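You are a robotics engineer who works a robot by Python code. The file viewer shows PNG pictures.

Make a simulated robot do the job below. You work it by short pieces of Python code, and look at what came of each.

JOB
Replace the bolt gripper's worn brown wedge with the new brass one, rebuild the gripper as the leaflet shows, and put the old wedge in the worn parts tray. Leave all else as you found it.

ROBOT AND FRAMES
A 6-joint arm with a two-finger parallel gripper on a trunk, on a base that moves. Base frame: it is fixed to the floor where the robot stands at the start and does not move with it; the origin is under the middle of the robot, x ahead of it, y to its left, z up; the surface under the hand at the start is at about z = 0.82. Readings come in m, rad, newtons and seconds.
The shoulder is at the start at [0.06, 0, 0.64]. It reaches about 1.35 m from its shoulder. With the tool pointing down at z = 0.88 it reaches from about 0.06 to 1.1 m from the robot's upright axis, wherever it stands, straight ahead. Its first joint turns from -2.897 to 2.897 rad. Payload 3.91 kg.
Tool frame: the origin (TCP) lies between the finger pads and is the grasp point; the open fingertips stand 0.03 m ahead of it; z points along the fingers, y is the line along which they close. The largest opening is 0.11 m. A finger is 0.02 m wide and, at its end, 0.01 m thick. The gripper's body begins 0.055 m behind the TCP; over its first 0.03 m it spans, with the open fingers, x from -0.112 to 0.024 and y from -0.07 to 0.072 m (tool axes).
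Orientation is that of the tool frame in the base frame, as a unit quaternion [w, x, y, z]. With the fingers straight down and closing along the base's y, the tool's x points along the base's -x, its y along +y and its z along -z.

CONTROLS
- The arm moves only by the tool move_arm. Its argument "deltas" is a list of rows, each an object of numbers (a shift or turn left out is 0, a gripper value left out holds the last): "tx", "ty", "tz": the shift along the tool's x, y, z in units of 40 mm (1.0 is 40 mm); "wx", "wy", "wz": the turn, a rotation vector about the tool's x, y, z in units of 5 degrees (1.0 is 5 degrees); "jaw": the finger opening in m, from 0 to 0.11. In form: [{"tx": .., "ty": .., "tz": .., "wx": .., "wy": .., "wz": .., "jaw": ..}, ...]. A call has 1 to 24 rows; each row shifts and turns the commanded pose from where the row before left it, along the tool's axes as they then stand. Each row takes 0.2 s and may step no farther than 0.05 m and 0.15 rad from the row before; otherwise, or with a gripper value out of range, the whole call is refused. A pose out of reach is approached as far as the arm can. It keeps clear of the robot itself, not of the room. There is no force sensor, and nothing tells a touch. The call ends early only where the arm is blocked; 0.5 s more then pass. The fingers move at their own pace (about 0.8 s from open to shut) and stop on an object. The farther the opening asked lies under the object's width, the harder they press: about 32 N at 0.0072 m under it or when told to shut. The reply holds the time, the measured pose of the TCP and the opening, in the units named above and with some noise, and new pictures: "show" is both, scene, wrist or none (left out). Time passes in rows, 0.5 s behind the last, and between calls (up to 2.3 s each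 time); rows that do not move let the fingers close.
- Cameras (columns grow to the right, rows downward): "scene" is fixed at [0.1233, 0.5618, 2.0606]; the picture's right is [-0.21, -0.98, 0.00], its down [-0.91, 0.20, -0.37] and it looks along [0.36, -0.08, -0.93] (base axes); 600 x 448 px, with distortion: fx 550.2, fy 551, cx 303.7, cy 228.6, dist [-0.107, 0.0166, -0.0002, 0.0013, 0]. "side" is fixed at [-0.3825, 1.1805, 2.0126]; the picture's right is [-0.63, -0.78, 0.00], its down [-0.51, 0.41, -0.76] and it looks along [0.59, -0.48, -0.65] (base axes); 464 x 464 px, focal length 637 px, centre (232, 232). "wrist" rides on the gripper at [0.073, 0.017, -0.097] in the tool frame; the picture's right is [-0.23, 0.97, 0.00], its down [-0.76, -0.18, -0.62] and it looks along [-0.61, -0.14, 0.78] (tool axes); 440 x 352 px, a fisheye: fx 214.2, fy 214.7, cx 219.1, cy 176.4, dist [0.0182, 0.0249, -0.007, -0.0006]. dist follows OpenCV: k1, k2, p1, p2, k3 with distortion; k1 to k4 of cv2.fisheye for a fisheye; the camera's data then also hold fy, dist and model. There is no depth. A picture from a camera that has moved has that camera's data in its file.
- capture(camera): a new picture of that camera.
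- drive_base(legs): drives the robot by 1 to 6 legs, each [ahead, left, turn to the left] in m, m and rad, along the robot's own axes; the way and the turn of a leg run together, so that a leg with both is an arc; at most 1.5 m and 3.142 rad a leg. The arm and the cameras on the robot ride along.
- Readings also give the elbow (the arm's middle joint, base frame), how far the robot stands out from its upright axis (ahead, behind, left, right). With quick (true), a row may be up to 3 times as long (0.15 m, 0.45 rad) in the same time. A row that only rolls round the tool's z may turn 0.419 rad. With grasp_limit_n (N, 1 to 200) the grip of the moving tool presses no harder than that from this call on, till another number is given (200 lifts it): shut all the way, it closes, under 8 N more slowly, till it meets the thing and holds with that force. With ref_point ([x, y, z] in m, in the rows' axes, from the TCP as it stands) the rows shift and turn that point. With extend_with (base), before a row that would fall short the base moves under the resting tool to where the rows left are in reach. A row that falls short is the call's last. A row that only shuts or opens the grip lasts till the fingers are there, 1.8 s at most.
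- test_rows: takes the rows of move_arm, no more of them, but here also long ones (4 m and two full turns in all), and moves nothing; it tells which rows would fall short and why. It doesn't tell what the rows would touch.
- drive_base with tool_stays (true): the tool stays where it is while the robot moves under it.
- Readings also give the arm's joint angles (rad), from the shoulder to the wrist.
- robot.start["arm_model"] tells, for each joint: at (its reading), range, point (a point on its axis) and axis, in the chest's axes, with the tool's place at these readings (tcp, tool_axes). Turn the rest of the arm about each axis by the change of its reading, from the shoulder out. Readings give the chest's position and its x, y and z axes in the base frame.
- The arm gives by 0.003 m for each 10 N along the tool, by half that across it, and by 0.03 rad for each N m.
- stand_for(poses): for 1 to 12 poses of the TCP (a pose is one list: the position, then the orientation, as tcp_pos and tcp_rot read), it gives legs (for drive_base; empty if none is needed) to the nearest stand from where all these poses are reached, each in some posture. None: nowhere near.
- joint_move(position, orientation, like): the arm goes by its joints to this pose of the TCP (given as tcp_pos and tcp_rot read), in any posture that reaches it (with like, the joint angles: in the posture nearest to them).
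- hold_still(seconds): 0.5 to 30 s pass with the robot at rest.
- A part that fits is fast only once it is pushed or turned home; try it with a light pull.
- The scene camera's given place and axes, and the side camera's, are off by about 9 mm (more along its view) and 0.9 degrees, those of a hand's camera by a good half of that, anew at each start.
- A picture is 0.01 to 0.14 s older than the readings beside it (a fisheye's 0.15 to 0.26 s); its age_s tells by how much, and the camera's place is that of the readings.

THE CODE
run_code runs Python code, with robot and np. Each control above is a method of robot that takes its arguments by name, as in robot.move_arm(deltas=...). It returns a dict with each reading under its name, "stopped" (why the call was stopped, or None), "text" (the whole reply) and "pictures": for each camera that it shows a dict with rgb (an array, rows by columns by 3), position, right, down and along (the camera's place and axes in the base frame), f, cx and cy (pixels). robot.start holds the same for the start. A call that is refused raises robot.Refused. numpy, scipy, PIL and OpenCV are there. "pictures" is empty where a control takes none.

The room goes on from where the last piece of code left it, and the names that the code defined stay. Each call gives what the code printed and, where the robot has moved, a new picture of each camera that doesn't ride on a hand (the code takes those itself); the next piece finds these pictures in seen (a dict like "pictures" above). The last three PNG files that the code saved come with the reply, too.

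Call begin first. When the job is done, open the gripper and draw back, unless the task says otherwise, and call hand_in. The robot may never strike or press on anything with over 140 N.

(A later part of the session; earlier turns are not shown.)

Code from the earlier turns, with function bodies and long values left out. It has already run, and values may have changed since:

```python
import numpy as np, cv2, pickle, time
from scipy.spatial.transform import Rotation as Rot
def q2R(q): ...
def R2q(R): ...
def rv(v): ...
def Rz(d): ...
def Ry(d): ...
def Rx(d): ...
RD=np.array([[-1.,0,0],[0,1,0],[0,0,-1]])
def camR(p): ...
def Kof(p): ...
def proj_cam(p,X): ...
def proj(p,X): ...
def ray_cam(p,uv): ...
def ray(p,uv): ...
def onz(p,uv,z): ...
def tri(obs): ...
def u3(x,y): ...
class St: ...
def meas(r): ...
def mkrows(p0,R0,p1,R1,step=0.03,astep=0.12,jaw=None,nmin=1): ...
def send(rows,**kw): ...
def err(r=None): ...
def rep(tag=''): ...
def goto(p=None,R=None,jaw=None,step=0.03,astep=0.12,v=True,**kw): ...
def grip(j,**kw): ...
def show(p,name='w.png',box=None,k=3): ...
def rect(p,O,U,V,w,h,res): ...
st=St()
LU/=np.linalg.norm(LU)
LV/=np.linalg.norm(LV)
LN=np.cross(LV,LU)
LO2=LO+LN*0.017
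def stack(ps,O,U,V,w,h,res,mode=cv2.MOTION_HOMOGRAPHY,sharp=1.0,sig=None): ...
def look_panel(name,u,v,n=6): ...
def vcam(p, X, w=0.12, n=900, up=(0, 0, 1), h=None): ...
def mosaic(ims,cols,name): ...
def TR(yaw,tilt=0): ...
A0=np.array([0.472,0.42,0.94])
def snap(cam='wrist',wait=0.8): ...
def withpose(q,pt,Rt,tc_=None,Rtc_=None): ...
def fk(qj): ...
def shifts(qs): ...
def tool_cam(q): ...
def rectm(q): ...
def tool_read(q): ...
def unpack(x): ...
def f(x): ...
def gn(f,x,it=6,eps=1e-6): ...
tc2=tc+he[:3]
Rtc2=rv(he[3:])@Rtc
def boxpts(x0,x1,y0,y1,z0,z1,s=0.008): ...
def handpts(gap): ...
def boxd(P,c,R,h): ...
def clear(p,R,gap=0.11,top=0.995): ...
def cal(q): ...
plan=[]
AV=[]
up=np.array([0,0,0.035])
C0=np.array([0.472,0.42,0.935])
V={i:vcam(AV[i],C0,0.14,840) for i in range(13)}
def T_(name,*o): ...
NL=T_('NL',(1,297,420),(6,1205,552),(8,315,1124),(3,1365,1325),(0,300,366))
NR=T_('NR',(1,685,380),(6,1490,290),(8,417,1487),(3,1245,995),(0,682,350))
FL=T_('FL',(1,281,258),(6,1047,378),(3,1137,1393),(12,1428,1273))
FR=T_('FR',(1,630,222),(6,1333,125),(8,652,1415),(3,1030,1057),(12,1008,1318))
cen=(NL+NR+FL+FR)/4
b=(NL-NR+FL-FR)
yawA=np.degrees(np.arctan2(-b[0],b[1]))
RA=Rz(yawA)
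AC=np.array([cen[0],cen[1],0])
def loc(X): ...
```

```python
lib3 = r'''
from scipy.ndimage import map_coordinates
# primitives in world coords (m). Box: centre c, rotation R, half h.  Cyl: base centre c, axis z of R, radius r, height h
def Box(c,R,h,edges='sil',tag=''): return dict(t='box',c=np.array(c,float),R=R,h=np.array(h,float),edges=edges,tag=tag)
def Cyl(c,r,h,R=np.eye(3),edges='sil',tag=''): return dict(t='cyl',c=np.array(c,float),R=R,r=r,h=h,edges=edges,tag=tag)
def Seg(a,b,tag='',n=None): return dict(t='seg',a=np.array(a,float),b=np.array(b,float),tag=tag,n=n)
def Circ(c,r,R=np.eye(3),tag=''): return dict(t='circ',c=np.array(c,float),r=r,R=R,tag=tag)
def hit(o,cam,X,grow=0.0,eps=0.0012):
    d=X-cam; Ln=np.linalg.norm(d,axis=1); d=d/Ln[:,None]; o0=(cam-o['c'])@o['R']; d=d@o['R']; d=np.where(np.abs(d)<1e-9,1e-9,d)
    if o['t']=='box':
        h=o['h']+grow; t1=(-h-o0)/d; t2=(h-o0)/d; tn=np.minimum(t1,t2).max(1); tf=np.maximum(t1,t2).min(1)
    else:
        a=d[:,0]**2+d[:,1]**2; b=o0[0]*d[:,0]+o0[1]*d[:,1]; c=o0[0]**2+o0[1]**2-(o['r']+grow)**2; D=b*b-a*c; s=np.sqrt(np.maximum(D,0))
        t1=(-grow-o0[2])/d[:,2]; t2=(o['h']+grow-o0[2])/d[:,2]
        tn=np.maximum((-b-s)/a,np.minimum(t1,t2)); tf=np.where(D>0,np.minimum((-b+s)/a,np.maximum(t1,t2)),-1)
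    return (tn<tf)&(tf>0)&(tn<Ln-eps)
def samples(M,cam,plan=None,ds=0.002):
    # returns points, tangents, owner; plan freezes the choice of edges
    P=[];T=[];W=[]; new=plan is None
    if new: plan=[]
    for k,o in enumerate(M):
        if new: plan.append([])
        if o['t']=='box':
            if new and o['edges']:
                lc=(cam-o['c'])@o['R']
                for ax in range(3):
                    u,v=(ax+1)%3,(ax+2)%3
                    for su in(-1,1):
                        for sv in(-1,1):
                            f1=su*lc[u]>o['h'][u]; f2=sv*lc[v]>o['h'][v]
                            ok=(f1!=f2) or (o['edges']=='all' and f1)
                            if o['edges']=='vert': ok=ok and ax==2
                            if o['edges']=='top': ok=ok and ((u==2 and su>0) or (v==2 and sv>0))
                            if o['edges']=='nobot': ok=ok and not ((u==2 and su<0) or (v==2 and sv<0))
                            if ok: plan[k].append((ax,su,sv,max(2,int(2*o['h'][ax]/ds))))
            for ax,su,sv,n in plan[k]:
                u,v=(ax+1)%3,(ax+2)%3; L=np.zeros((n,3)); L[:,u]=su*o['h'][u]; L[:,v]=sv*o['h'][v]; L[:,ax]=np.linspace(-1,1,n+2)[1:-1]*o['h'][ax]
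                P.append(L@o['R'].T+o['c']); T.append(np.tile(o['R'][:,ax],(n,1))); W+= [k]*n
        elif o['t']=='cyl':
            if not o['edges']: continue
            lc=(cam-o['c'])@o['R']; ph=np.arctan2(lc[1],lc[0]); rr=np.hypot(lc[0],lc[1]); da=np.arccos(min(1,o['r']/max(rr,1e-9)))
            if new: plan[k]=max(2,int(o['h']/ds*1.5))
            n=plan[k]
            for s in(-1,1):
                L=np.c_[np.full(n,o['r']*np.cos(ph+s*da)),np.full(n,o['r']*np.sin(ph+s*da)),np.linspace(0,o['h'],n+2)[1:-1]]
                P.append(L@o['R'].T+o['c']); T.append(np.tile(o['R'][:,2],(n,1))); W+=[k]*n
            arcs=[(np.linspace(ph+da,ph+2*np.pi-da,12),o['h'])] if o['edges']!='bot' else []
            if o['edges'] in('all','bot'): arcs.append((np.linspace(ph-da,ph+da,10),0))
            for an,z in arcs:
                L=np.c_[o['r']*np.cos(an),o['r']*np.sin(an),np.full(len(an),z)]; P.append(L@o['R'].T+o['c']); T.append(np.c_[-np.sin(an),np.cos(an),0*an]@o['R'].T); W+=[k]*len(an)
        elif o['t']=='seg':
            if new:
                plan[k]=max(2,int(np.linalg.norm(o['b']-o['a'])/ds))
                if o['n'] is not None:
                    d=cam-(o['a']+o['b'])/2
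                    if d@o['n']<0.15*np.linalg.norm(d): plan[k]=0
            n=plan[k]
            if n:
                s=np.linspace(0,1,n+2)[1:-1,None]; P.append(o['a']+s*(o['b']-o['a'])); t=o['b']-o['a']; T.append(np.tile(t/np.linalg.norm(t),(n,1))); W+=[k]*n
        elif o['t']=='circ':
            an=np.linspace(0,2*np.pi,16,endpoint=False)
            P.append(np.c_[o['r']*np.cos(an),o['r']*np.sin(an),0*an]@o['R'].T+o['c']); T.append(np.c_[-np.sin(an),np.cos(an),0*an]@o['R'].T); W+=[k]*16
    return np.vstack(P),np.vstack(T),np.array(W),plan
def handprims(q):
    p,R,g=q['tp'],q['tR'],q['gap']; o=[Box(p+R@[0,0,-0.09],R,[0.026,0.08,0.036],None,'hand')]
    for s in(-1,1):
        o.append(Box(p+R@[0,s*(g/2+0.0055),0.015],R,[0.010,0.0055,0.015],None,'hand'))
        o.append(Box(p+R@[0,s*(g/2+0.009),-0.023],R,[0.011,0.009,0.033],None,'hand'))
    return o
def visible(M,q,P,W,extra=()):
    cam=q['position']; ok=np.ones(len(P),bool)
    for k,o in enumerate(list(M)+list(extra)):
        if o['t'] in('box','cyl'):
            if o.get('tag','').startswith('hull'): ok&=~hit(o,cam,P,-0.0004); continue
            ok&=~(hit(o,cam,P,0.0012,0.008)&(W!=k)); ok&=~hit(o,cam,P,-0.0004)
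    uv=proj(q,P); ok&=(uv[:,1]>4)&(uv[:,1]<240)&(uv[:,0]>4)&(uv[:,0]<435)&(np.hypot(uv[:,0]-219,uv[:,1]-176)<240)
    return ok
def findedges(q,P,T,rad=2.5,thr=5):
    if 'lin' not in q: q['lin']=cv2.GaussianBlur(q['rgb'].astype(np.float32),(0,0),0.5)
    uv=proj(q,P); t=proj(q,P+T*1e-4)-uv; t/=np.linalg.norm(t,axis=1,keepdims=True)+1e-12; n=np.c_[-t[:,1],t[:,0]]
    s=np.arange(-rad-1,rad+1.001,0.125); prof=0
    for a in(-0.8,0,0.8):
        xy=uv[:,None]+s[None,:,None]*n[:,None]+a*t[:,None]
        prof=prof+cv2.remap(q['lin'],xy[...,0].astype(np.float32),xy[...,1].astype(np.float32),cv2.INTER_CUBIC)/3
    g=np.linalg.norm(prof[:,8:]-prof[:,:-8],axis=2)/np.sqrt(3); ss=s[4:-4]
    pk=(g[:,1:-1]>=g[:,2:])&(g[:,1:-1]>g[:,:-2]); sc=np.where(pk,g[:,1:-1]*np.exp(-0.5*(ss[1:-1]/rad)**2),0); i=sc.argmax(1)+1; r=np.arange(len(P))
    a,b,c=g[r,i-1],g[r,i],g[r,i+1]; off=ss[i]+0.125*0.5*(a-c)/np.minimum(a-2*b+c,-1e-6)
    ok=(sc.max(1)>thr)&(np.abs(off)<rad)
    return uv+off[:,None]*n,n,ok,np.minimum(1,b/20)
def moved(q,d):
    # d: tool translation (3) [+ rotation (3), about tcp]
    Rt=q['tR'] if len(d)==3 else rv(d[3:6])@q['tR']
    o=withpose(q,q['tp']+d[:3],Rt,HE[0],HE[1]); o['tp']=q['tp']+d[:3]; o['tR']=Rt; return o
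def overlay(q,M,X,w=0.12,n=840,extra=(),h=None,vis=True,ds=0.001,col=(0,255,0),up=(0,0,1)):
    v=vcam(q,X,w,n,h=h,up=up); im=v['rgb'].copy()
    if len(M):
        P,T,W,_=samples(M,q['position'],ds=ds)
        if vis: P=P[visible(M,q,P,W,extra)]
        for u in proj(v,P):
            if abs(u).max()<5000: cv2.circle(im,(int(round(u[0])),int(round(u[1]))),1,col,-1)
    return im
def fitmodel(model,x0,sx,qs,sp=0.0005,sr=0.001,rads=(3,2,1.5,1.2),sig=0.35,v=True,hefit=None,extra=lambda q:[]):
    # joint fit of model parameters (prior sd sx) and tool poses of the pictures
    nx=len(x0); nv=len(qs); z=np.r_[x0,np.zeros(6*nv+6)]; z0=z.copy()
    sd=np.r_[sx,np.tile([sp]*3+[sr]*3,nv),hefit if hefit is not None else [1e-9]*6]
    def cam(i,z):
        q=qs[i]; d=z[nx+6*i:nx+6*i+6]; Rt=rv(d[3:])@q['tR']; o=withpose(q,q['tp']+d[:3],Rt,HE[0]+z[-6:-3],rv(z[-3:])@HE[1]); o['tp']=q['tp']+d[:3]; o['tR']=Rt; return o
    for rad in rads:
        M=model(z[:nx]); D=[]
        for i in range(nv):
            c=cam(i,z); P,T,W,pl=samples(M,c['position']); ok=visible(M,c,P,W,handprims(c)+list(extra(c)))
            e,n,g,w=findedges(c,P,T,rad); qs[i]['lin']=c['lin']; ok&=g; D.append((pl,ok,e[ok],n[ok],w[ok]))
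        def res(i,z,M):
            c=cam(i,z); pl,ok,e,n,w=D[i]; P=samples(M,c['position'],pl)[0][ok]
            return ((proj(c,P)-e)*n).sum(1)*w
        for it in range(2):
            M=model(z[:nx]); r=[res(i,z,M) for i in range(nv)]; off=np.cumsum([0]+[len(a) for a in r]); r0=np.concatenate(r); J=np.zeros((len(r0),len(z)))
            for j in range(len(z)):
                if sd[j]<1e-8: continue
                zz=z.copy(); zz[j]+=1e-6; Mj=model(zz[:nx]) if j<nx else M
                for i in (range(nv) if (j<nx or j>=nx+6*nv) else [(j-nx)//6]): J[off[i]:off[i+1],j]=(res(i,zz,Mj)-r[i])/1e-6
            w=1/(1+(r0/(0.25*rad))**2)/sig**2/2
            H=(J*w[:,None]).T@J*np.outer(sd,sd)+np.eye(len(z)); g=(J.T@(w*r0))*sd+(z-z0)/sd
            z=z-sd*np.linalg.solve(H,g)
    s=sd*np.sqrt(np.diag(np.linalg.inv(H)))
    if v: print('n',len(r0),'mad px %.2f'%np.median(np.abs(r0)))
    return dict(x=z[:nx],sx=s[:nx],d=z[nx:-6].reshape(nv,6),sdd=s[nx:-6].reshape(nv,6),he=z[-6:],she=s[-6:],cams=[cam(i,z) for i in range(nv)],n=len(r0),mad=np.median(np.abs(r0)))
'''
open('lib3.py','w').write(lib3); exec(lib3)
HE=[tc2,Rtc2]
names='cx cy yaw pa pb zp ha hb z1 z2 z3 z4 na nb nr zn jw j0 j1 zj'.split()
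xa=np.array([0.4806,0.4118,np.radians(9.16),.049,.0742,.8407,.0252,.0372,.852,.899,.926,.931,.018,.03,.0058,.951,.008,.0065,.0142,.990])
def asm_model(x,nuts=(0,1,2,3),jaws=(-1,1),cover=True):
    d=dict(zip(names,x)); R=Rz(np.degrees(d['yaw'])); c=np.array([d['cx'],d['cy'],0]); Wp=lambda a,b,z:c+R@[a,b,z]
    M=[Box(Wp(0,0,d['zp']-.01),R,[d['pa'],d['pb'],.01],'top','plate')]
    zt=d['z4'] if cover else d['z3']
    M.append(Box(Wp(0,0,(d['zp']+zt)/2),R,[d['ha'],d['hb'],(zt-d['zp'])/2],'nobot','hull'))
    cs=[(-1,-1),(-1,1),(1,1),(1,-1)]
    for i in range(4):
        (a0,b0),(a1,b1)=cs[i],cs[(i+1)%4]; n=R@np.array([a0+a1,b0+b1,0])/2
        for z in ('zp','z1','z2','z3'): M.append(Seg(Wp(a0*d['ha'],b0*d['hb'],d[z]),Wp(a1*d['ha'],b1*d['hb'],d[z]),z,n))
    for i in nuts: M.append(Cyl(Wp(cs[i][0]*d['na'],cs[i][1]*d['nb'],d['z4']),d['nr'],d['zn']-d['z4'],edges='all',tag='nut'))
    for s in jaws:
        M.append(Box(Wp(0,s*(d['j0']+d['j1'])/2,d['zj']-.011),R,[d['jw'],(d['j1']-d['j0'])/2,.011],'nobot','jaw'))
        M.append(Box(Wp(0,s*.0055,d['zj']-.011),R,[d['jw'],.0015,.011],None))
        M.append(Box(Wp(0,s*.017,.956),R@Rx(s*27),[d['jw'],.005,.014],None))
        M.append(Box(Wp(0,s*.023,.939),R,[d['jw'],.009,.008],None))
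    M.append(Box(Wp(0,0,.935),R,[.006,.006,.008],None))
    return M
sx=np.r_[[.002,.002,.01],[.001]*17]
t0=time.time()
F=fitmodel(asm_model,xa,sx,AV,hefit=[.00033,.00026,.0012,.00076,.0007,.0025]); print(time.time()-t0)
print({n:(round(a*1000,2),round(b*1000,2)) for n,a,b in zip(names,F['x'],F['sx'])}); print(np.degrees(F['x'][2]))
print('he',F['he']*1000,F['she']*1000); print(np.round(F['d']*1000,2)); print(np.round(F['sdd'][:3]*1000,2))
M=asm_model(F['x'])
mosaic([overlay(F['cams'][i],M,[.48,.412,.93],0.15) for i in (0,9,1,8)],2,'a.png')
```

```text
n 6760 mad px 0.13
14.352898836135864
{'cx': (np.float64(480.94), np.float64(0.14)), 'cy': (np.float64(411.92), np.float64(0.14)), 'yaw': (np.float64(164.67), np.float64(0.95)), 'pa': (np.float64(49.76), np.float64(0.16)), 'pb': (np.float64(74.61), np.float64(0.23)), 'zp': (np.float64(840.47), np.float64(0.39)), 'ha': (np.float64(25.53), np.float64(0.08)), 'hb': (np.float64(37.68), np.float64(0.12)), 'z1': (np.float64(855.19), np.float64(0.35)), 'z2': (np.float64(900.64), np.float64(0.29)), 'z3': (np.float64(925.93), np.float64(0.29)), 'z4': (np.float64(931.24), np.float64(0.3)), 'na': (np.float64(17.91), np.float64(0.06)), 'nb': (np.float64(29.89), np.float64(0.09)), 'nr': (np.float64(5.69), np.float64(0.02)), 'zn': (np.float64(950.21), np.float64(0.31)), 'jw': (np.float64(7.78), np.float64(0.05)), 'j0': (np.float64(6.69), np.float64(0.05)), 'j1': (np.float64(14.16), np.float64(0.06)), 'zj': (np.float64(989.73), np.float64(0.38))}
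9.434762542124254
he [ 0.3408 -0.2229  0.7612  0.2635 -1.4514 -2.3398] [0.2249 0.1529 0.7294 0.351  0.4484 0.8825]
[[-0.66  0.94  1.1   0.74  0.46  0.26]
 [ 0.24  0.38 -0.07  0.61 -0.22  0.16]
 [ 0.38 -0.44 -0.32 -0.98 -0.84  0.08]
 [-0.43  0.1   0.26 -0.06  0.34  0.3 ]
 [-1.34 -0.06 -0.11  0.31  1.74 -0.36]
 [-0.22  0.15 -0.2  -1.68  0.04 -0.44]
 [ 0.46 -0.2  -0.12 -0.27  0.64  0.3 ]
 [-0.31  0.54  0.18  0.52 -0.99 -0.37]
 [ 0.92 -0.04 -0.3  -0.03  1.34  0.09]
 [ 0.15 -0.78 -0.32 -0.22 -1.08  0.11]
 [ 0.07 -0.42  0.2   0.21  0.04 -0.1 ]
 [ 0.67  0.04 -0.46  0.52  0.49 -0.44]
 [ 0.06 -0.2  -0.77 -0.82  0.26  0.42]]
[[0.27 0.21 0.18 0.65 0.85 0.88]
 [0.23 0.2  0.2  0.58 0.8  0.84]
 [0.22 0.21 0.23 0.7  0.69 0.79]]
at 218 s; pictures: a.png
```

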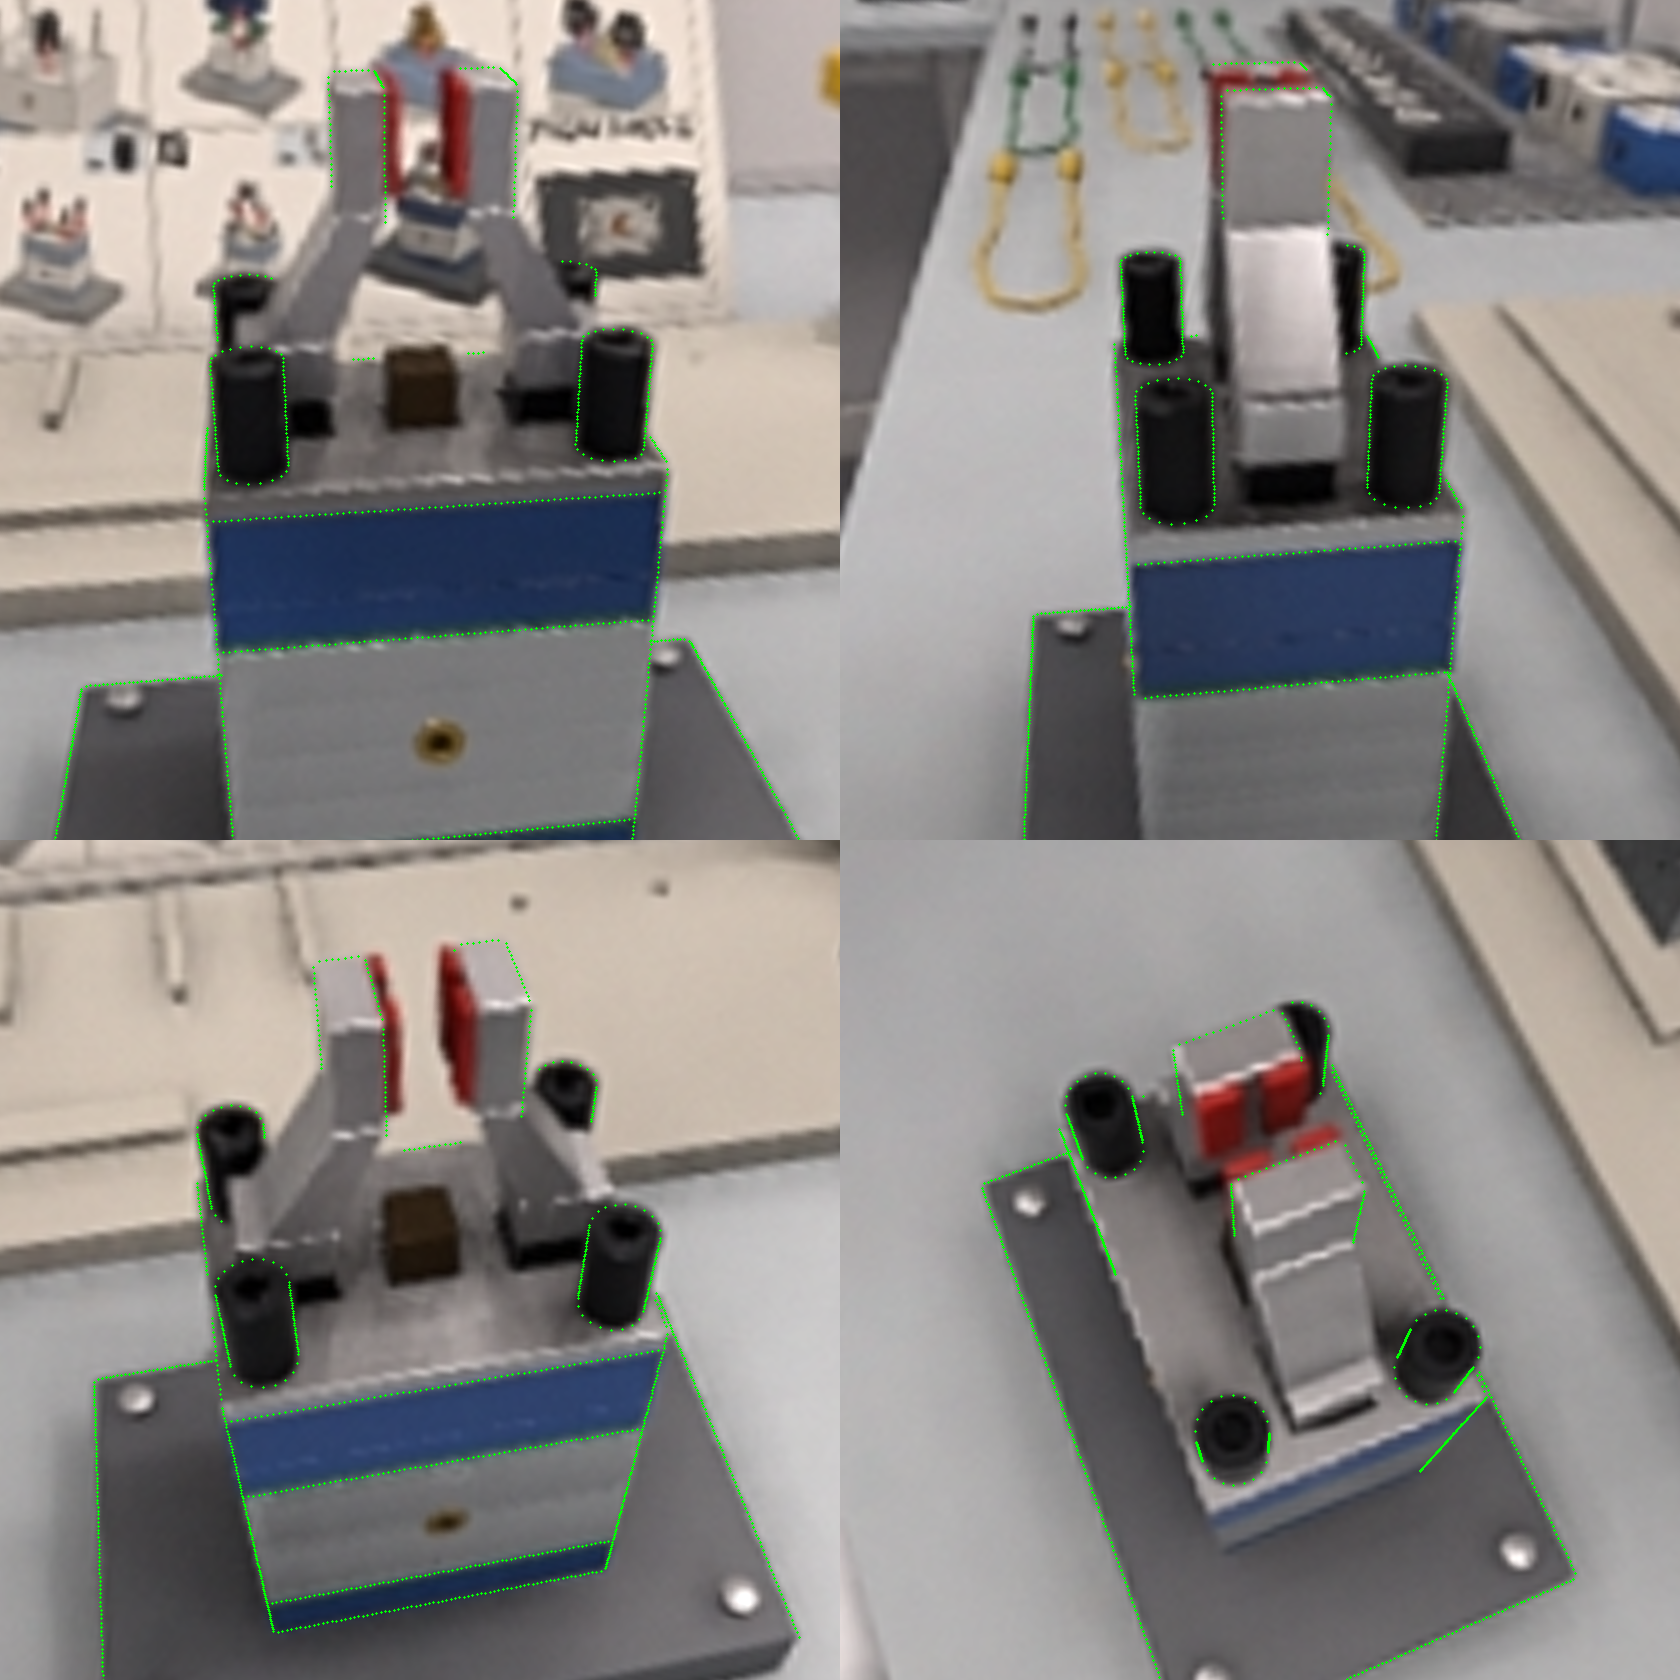

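```python
HE=[tc2+F['he'][:3],rv(F['he'][3:])@Rtc2]; XA=F['x'].copy(); DA=dict(zip(names,XA)); print(HE)
YA=np.degrees(DA['yaw']); RA=Rz(YA); AC=np.array([DA['cx'],DA['cy'],0])
def AW(a,b,z): return AC+RA@np.array([a,b,z])/1000
def loc(X): return np.round((np.array(X)-AC)@RA*1000,2)
def cal(q):
    pt,Rt=tool_read(q); d=withpose(q,pt,Rt,*HE); d['tp'],d['tR']=pt,Rt; return d
st.M=asm_model(XA); st.extra=lambda c:[]
def locate(q=None,M=None,wait=0.6):
    q=q or cal(snap(wait=wait)); M=M or st.M
    f=fitmodel(lambda x:M,np.zeros(0),np.zeros(0),[q],v=False,rads=(2.5,1.5,1.2),extra=st.extra); c=f['cams'][0]; c['fit']=(f['n'],round(f['mad'],2),np.round(f['d'][0,:3]*1000,2),np.round(f['sdd'][0,:3]*1000,2))
    st.c=c; return c
def rebase(c=None):
    if c is None: st.p,st.R=meas(st.last)
    else: st.p,st.R=c['tp'].copy(),c['tR'].copy()
def yawof(R): 
    Q=R@RD.T; return np.degrees(np.arctan2(Q[1,0],Q[0,0]))
def rerr(R,Rt): return np.round(np.degrees(Rot.from_matrix(R@Rt.T).as_rotvec()),2)
Rg=TR(YA+90); tgt=AW(0,0,1035)
rebase(); goto(tgt,Rg); c=locate(); print(loc(c['tp']),rerr(c['tR'],Rg),c['fit'])
prev=c['tp']
for d in [(0,0,0),(0,0,0),(0.3,0,0),(0.3,0,0),(0.3,0,0),(-0.5,0,0),(0,0.5,0),(0,0.5,0),(0,-1,0),(0,0,-1),(0,0,-1),(0,0,-3),(0,0,-3),(0,0,8),(2,2,0),(-2,-2,0),(0,0,0)]:
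    goto(st.p+RA@np.array(d)/1000,v=False); c=locate(); print(d,np.round((c['tp']-prev)@RA*1000-d,2),'tot',np.round((c['tp']-st.p)@RA*1000,2),rerr(c['tR'],Rg),c['fit'][2]); prev=c['tp']
```

```text
[array([ 0.0669,  0.0216, -0.0973]), array([[-0.2303, -0.7597, -0.6081],
       [ 0.9731, -0.1842, -0.1385],
       [-0.0068, -0.6236,  0.7817]])]
 cmd [0.4809 0.4119 1.035 ] err mm [-2.94 -1.22  0.4 ] deg [0.15 0.17 0.06] gap 0.1098 t 218.5
[  -1.95   -1.21 1036.03] [ 0.1   0.24 -0.11] (539, np.float64(0.14), array([-0.18,  0.01,  0.54]), array([0.08, 0.12, 0.19]))
(0, 0, 0) [ 0.04  0.01 -0.05] tot [-1.91 -1.2   0.98] [ 0.1   0.25 -0.11] [-0.15  0.03  0.44]
(0, 0, 0) [-0.    0.02 -0.01] tot [-1.91 -1.17  0.96] [ 0.1   0.25 -0.11] [-0.1  -0.05  0.43]
(0.3, 0, 0) [ 1.03 -0.21  0.22] tot [-0.88 -1.39  1.18] [ 0.09  0.21 -0.05] [-0.43 -0.79  0.25]
(0.3, 0, 0) [ 0.53 -0.29 -0.24] tot [-0.35 -1.68  0.94] [ 0.15  0.23 -0.01] [-0.22  0.1   0.38]
(0.3, 0, 0) [ 0.37 -0.21 -0.27] tot [ 0.02 -1.89  0.68] [ 0.19  0.18 -0.1 ] [-0.56 -0.5  -0.34]
(-0.5, 0, 0) [ 0.49  0.01 -0.03] tot [ 0.51 -1.88  0.64] [ 0.19  0.18 -0.1 ] [-0.57 -0.49 -0.32]
(0, 0.5, 0) [-1.01  0.38 -0.51] tot [-0.51 -1.5   0.13] [ 0.08  0.18 -0.07] [ 0.36  0.18 -0.21]
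(0, 0.5, 0) [ 0.01 -0.5   0.01] tot [-0.5  -2.    0.15] [ 0.08  0.18 -0.07] [ 0.36  0.13 -0.19]
(0, -1, 0) [-0.2   1.08  0.58] tot [-0.7  -0.92  0.73] [ 0.17  0.16 -0.11] [0.89 0.32 0.06]
(0, 0, -1) [ 0.52 -0.66  0.26] tot [-0.18 -1.59  0.99] [ 0.11  0.23 -0.04] [-0.01 -0.3  -0.43]
(0, 0, -1) [-0.59 -0.62 -0.75] tot [-0.77 -2.2   0.24] [ 0.09  0.19 -0.07] [ 0.21 -0.47 -0.06]
(0, 0, -3) [ 0.72  0.23 -0.14] tot [-0.05 -1.97  0.1 ] [ 0.06  0.23 -0.02] [-0.37 -0.04 -0.02]
(0, 0, -3) [-0.54 -0.71 -0.26] tot [-0.59 -2.68 -0.16] [ 0.06  0.21 -0.04] [-0.25 -0.3  -0.47]
(0, 0, 8) [ 0.57 -0.73 -0.04] tot [-0.02 -3.41 -0.2 ] [ 0.12  0.23 -0.08] [ 0.26 -0.26  0.03]
(2, 2, 0) [0.02 1.59 0.18] tot [ 0.   -1.82 -0.02] [ 0.14  0.16 -0.09] [-0.14 -0.33 -0.87]
(-2, -2, 0) [0.09 0.11 0.26] tot [ 0.09 -1.71  0.24] [ 0.11  0.22 -0.03] [ 1.2   0.07 -0.04]
(0, 0, 0) [ 0.01 -0.01 -0.01] tot [ 0.1  -1.72  0.23] [ 0.11  0.22 -0.04] [ 1.2   0.06 -0.04]
at 238 s; pictures: scene, side
```

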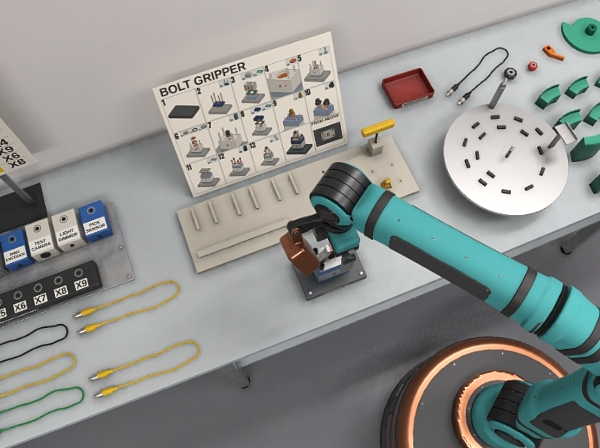

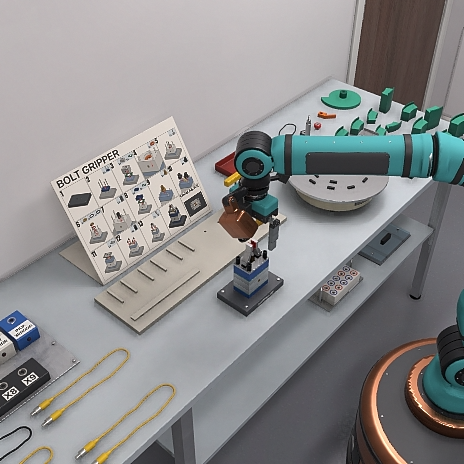

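```python
out={}
for mode in ['1row','8row','1row+3zero']:
    E=[]
    for i in range(10):
        d=np.array([0,0,-5 if i%2==0 else 5]); p1=st.p+d/1000
        rows=mkrows(st.p,st.R,p1,st.R,nmin=8 if mode=='8row' else 1)
        if mode=='1row+3zero': rows+=[{'tx':0.}]*3
        rd0=(meas(st.last)[0]-c['tp'])@RA*1000
        send(rows); c=locate(); inc=(c['tp']-prev)@RA*1000-d; prev=c['tp']
        E.append(np.r_[inc,(c['tp']-st.p)@RA*1000,rd0,(meas(st.last)[0]-c['tp'])@RA*1000])
    E=np.array(E); out[mode]=E; print(mode,E.std(0).round(2)); print(E.round(2))
E=np.vstack(list(out.values())); print(np.corrcoef(E[:,:3].ravel(),E[:,6:9].ravel())[0,1],np.corrcoef(E[:,:3].ravel(),E[:,9:].ravel())[0,1])
```

```text
1row [0.3  0.51 0.73 0.33 0.45 0.67 0.61 0.66 0.44 0.61 0.67 0.47]
[[ 0.16 -0.84 -0.68  0.26 -2.56 -0.45 -1.08  0.88 -0.73  0.26  0.97 -0.05]
 [-0.05  0.28 -0.36  0.21 -2.28 -0.81  0.26  0.97 -0.05 -0.69  1.97 -0.09]
 [-0.11  0.29  0.46  0.09 -1.99 -0.35 -0.69  1.97 -0.09 -1.32 -0.33 -0.65]
 [-0.36  0.65  0.88 -0.27 -1.34  0.53 -1.32 -0.33 -0.65 -0.34 -0.27 -1.03]
 [ 0.7  -0.16  0.2   0.43 -1.5   0.73 -0.34 -0.27 -1.03  0.1   0.61  0.37]
 [-0.19  0.08 -0.25  0.24 -1.41  0.48  0.1   0.61  0.37 -1.2   0.07 -0.18]
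 [-0.34 -0.73 -0.97 -0.1  -2.14 -0.49 -1.2   0.07 -0.18 -1.47  0.8   0.09]
 [-0.25  0.56  1.23 -0.35 -1.59  0.74 -1.47  0.8   0.09 -1.04  0.72  0.26]
 [-0.01 -0.12  0.66 -0.36 -1.71  1.4  -1.04  0.72  0.26 -1.57  1.23  0.1 ]
 [-0.27  0.65 -0.86 -0.63 -1.05  0.55 -1.57  1.23  0.1  -0.61  1.07 -0.95]]
8row [0.7  0.83 0.64 0.46 0.51 0.42 0.68 0.28 0.46 0.67 0.32 0.48]
[[ 0.83 -0.54 -0.92  0.2  -1.59 -0.37 -0.61  1.07 -0.95 -1.72  0.54 -0.53]
 [ 0.78  0.2   0.16  0.97 -1.39 -0.21 -1.72  0.54 -0.53 -1.49  0.89 -0.39]
 [-1.08  0.11  0.39 -0.11 -1.28  0.17 -1.49  0.89 -0.39 -0.76  0.53 -0.67]
 [ 0.05 -0.13 -1.05 -0.06 -1.41 -0.87 -0.76  0.53 -0.67 -1.48  1.48  0.47]
 [-0.61  1.07  0.09 -0.66 -0.34 -0.79 -1.48  1.48  0.47 -1.47  1.11  0.09]
 [ 0.76 -1.71  0.32  0.1  -2.05 -0.46 -1.47  1.11  0.09 -1.8   1.13 -1.24]
 [-0.6   0.97  0.96 -0.5  -1.07  0.5  -1.8   1.13 -1.24 -0.89  0.81 -0.5 ]
 [ 1.08  0.55 -0.85  0.59 -0.52 -0.35 -0.89  0.81 -0.5   0.57  0.95 -0.45]
 [-0.28 -1.11  0.3   0.31 -1.64 -0.05  0.57  0.95 -0.45 -1.52  1.24 -0.55]
 [ 0.04 -0.16  0.34  0.34 -1.8   0.29 -1.52  1.24 -0.55 -1.41  0.47  0.31]]
1row+3zero [0.48 0.62 0.75 0.35 0.45 0.66 0.53 0.44 0.63 0.55 0.45 0.68]
[[-0.18  0.14  0.45  0.16 -1.66  0.73 -1.41  0.47  0.31 -1.59  0.6  -0.63]
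 [-0.12  0.36 -0.07  0.04 -1.3   0.67 -1.59  0.6  -0.63 -0.58  0.09  0.13]
 [-0.49 -0.92  0.87 -0.45 -2.23  1.54 -0.58  0.09  0.13 -1.71  0.37 -1.44]
 [ 0.83  0.11 -0.57  0.38 -2.11  0.96 -1.71  0.37 -1.44 -0.88  1.1  -0.26]
 [ 0.22  1.36 -0.66  0.6  -0.75  0.3  -0.88  1.1  -0.26  0.    0.87  0.5 ]
 [-0.47 -0.56 -0.9   0.13 -1.31 -0.6   0.    0.87  0.5  -0.84 -0.38 -0.3 ]
 [-0.24  0.21  0.71 -0.11 -1.11  0.11 -0.84 -0.38 -0.3  -0.24  0.37  0.09]
 [ 0.1  -0.76 -0.95 -0.01 -1.86 -0.84 -0.24  0.37  0.09 -0.98  0.93 -0.96]
 [-0.21 -0.    1.28 -0.22 -1.87  0.44 -0.98  0.93 -0.96 -1.25 -0.1  -1.24]
 [ 0.98  0.05 -0.08  0.76 -1.82  0.36 -1.25 -0.1  -1.24 -0.2   0.53  0.64]]
0.007703640863656039 -0.03578344761252714
at 290 s; pictures: scene, side
```

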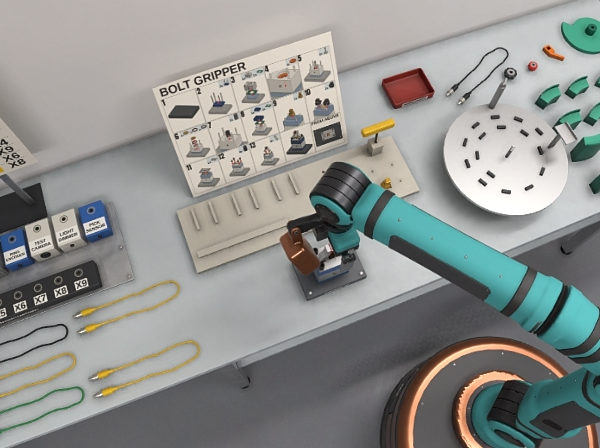

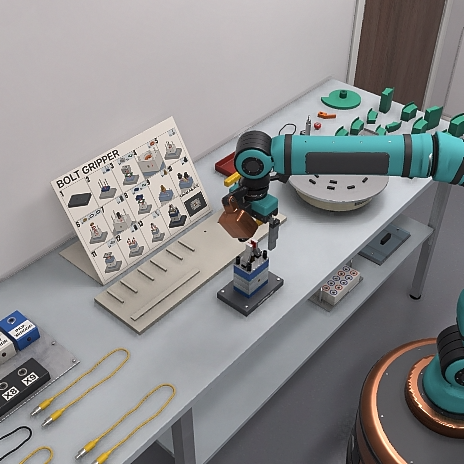

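```python
A0=np.array([DA['cx'],DA['cy'],0.94])
print([loc(x) for x in ([0.7417,0.3746,0.8284],[0.7498,0.321,0.83],[0.6777,0.2135,0.82],[0.79,0.213,0.84],[0.5456,0.722,0.8288],[0.7145,0.7505,0.8251])])
plan=[(AW(225,-105,900),TR(YA)),(AW(215,-100,905),TR(YA+90)),(AW(215,-70,905),TR(YA-90)),(AW(165,-225,915),TR(YA)),(AW(165,-215,915),TR(YA+90)),(AW(160,-195,915),TR(YA-90)),(AW(120,-225,905),TR(YA,40)),
 (AW(195,60,900),TR(YA)),(AW(195,60,900),TR(YA+90)),(AW(195,60,900),TR(YA-90)),(AW(170,230,910),TR(YA))]
for pt,R in plan: print(pt,clear(pt,R))
```

```text
[array([251.12, -79.56, 828.4 ]), array([ 250.32, -133.76,  830.  ]), array([ 161.58, -227.99,  820.  ]), array([ 272.28, -246.89,  840.  ]), array([114.62, 295.29, 828.8 ]), array([285.91, 295.71, 825.1 ])]
[0.7201 0.3452 0.9   ] {'table': 0.04, 'asm': 0.106, 'jaws': 0.124, 'leaf': -0.003, 'key': 0.011, 'turn': 0.16}
[0.7094 0.3485 0.905 ] {'table': 0.045, 'asm': 0.1, 'jaws': 0.119, 'leaf': 0.033, 'key': 0.024, 'turn': 0.157}
[0.7045 0.3781 0.905 ] {'table': 0.045, 'asm': 0.111, 'jaws': 0.131, 'leaf': 0.033, 'key': -0.01, 'turn': 0.13}
[0.6806 0.217  0.915 ] {'table': 0.055, 'asm': 0.15, 'jaws': 0.166, 'leaf': 0.051, 'key': 0.0, 'turn': 0.031}
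[0.6789 0.2269 0.915 ] {'table': 0.055, 'asm': 0.059, 'jaws': 0.082, 'leaf': 0.085, 'key': -0.012, 'turn': 0.086}
[0.6707 0.2458 0.915 ] {'table': 0.055, 'asm': 0.141, 'jaws': 0.15, 'leaf': 0.086, 'key': -0.007, 'turn': 0.055}
[0.6362 0.2096 0.905 ] {'table': 0.046, 'asm': 0.109, 'jaws': 0.125, 'leaf': 0.156, 'key': 0.073, 'turn': 0.023}
[0.6635 0.5031 0.9   ] {'table': 0.04, 'asm': 0.078, 'jaws': 0.095, 'leaf': 0.018, 'key': 0.176, 'turn': 0.317}
[0.6635 0.5031 0.9   ] {'table': 0.04, 'asm': 0.09, 'jaws': 0.109, 'leaf': 0.048, 'key': 0.16, 'turn': 0.3}
[0.6635 0.5031 0.9   ] {'table': 0.04, 'asm': 0.09, 'jaws': 0.109, 'leaf': 0.048, 'key': 0.106, 'turn': 0.25}
[0.6109 0.6667 0.91  ] {'table': 0.05, 'asm': 0.162, 'jaws': 0.181, 'leaf': 0.044, 'key': 0.347, 'turn': 0.481}
at 290 s; pictures: none, as the robot has not moved
```

```python
plan=[(AW(170,-105,915),TR(YA,15)),(AW(200,-90,930),TR(YA+90)),(AW(200,-30,930),TR(YA-90)),(AW(170,-170,985),TR(YA-90)),(AW(255,-245,1025),TR(YA-90)),(AW(255,-245,1025),TR(YA)),(AW(180,-245,1010),TR(YA,35)),(AW(115,-225,915),TR(YA,40)),(AW(140,-225,935),TR(YA,15)),(AW(180,-225,985),TR(YA+90)),(AW(255,-245,1025),TR(YA+90)),
 (AW(195,60,920),TR(YA+90)),(AW(175,60,915),TR(YA,10)),(AW(195,60,920),TR(YA-90)),(AW(160,230,915),TR(YA,10))]
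def path_clear(p0,R0,p1,R1,gap=0.11,n=8,**kw):
    w=Rot.from_matrix(R0.T@R1).as_rotvec(); o={}
    for s in np.linspace(0,1,n):
        for k,v in clear(p0+s*(p1-p0),R0@rv(w*s),gap,**kw).items(): o[k]=min(o.get(k,9),v)
    return o
def travel(p,R,z=1.05,jaw=None,v=False,astep=0.14):
    p=np.array(p,float); a=st.p.copy(); a[2]=max(a[2],z); b=p.copy(); b[2]=max(b[2],z)
    y0,y1=yawof(st.R),yawof(R)
    if y0<-135: y0+=360
    if y1<-135: y1+=360
    rows=mkrows(st.p,st.R,a,st.R) if a[2]-st.p[2]>1e-3 else []
    if not rows: a=st.p
    if abs(y1-y0)>170:
        Rm=TR((y0+y1)/2); m=(a+b)/2; rows+=mkrows(a,st.R,m,Rm,astep=astep,jaw=jaw)+mkrows(m,Rm,b,R,astep=astep,jaw=jaw)
    else: rows+=mkrows(a,st.R,b,R,astep=astep,jaw=jaw)
    if b[2]-p[2]>1e-5: rows+=mkrows(b,R,p,R,step=0.025)
    r=send(rows)
    if v: rep()
    return r
for pt,R in plan: print(loc(pt),path_clear(np.r_[pt[:2],max(pt[2],1.05)],R,pt,R))
```

```text
[ 170. -105.  915.] {'table': 0.053, 'asm': 0.037, 'jaws': 0.052, 'leaf': 0.08, 'key': 0.046, 'turn': 0.151}
[200. -90. 930.] {'table': 0.07, 'asm': 0.09, 'jaws': 0.104, 'leaf': 0.058, 'key': 0.053, 'turn': 0.176}
[200. -30. 930.] {'table': 0.07, 'asm': 0.095, 'jaws': 0.114, 'leaf': 0.058, 'key': 0.022, 'turn': 0.174}
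[ 170. -170.  985.] {'table': 0.125, 'asm': 0.138, 'jaws': 0.153, 'leaf': 0.111, 'key': 0.011, 'turn': 0.126}
[ 255. -245. 1025.] {'table': 0.165, 'asm': 0.254, 'jaws': 0.271, 'leaf': 0.079, 'key': 0.041, 'turn': 0.118}
[ 255. -245. 1025.] {'table': 0.165, 'asm': 0.257, 'jaws': 0.255, 'leaf': 0.027, 'key': 0.03, 'turn': 0.092}
[ 180. -245. 1010.] {'table': 0.15, 'asm': 0.175, 'jaws': 0.183, 'leaf': 0.155, 'key': 0.035, 'turn': 0.075}
[ 115. -225.  915.] {'table': 0.056, 'asm': 0.109, 'jaws': 0.125, 'leaf': 0.165, 'key': 0.084, 'turn': 0.023}
[ 140. -225.  935.] {'table': 0.073, 'asm': 0.133, 'jaws': 0.151, 'leaf': 0.116, 'key': 0.044, 'turn': 0.033}
[ 180. -225.  985.] {'table': 0.125, 'asm': 0.114, 'jaws': 0.108, 'leaf': 0.108, 'key': -0.01, 'turn': 0.1}
[ 255. -245. 1025.] {'table': 0.165, 'asm': 0.197, 'jaws': 0.193, 'leaf': 0.079, 'key': 0.041, 'turn': 0.118}
[195.  60. 920.] {'table': 0.06, 'asm': 0.09, 'jaws': 0.109, 'leaf': 0.057, 'key': 0.163, 'turn': 0.306}
[175.  60. 915.] {'table': 0.054, 'asm': 0.05, 'jaws': 0.063, 'leaf': 0.064, 'key': 0.18, 'turn': 0.314}
[195.  60. 920.] {'table': 0.06, 'asm': 0.09, 'jaws': 0.109, 'leaf': 0.057, 'key': 0.106, 'turn': 0.254}
[160. 230. 915.] {'table': 0.054, 'asm': 0.149, 'jaws': 0.164, 'leaf': 0.077, 'key': 0.35, 'turn': 0.479}
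at 290 s; pictures: none, as the robot has not moved
```

```python
plan[3]=(AW(170,-190,1025),TR(YA-90)); plan[9]=(AW(160,-225,1025),TR(YA+90))
rebase(c); BV2=[]
for pt,R in plan:
    travel(pt,R,z=1.06); BV2.append(cal(snap())); rep()
goto(st.p+[0,0,0.15])
mosaic([vcam(BV2[i],AW(275,-240,900),0.17,600)['rgb'] for i in (4,5,6,10,3,7)],3,'a.png')
mosaic([vcam(BV2[i],AW(185,-235,838),0.11,600)['rgb'] for i in (7,8,9,3,0,1)],3,'b.png')
mosaic([vcam(BV2[i],AW(215,-20,830),0.26,900,h=0.17)['rgb'] for i in (0,2,11,12)],2,'c.png')
```

```text
cmd [0.6658 0.3362 0.915 ] err mm [0.05 1.59 2.  ] deg [-0.08  0.   -0.07] gap 0.1098 t 294.7
 cmd [0.693  0.3559 0.93  ] err mm [-0.18  0.78 -0.9 ] deg [ 0.03 -0.32 -0.03] gap 0.1098 t 300.5
 cmd [0.6831 0.4151 0.93  ] err mm [-1.45 -0.61  1.2 ] deg [-0.05 -0.41  0.22] gap 0.1098 t 309.3
 cmd [0.6798 0.2524 1.025 ] err mm [-2.78  0.94 -1.2 ] deg [ 0.09 -0.07  0.22] gap 0.1098 t 313.2
 cmd [0.7726 0.212  1.025 ] err mm [-1.65 -0.13 -0.1 ] deg [ 0.09 -0.07  0.22] gap 0.1098 t 316.1
 cmd [0.7726 0.212  1.025 ] err mm [-2.45  0.67 -0.9 ] deg [-0.   -0.   -0.03] gap 0.1098 t 320.7
 cmd [0.6987 0.1997 1.01  ] err mm [-1.96 -0.94 -0.5 ] deg [ 0.1  -0.15  0.21] gap 0.1098 t 323.7
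 cmd [0.6313 0.2088 0.915 ] err mm [-0.96  1.09  1.  ] deg [ 0.01 -0.25  0.32] gap 0.1098 t 327.7
 cmd [0.6559 0.2129 0.935 ] err mm [-0.23  2.29 -0.3 ] deg [ 0.15 -0.21  0.07] gap 0.1098 t 332.0
 cmd [0.6757 0.2162 1.025 ] err mm [-0.85  2.21 -0.7 ] deg [ 0.1  -0.24  0.06] gap 0.1098 t 337.0
 cmd [0.7726 0.212  1.025 ] err mm [-0.55  1.67 -0.3 ] deg [ 0.1  -0.24  0.06] gap 0.1098 t 339.9
 cmd [0.6635 0.5031 0.92  ] err mm [-0.46  1.93 -2.3 ] deg [ 0.1  -0.24  0.06] gap 0.1098 t 345.0
 cmd [0.6437 0.4998 0.915 ] err mm [-1.33 -0.79 -0.5 ] deg [0.2  0.12 0.03] gap 0.1098 t 350.9
 cmd [0.6635 0.5031 0.92  ] err mm [-2.96 -0.97 -0.8 ] deg [0.16 0.01 0.22] gap 0.1098 t 356.8
 cmd [0.6011 0.665  0.915 ] err mm [-3.87  2.56 -0.2 ] deg [ 0.1  -0.12  0.01] gap 0.1098 t 362.6
 cmd [0.6011 0.665  1.065 ] err mm [-4.07  1.86 -0.8 ] deg [ 0.1  -0.12  0.01] gap 0.1098 t 364.4
at 364 s; pictures: scene, side, a.png, b.png, c.png
```

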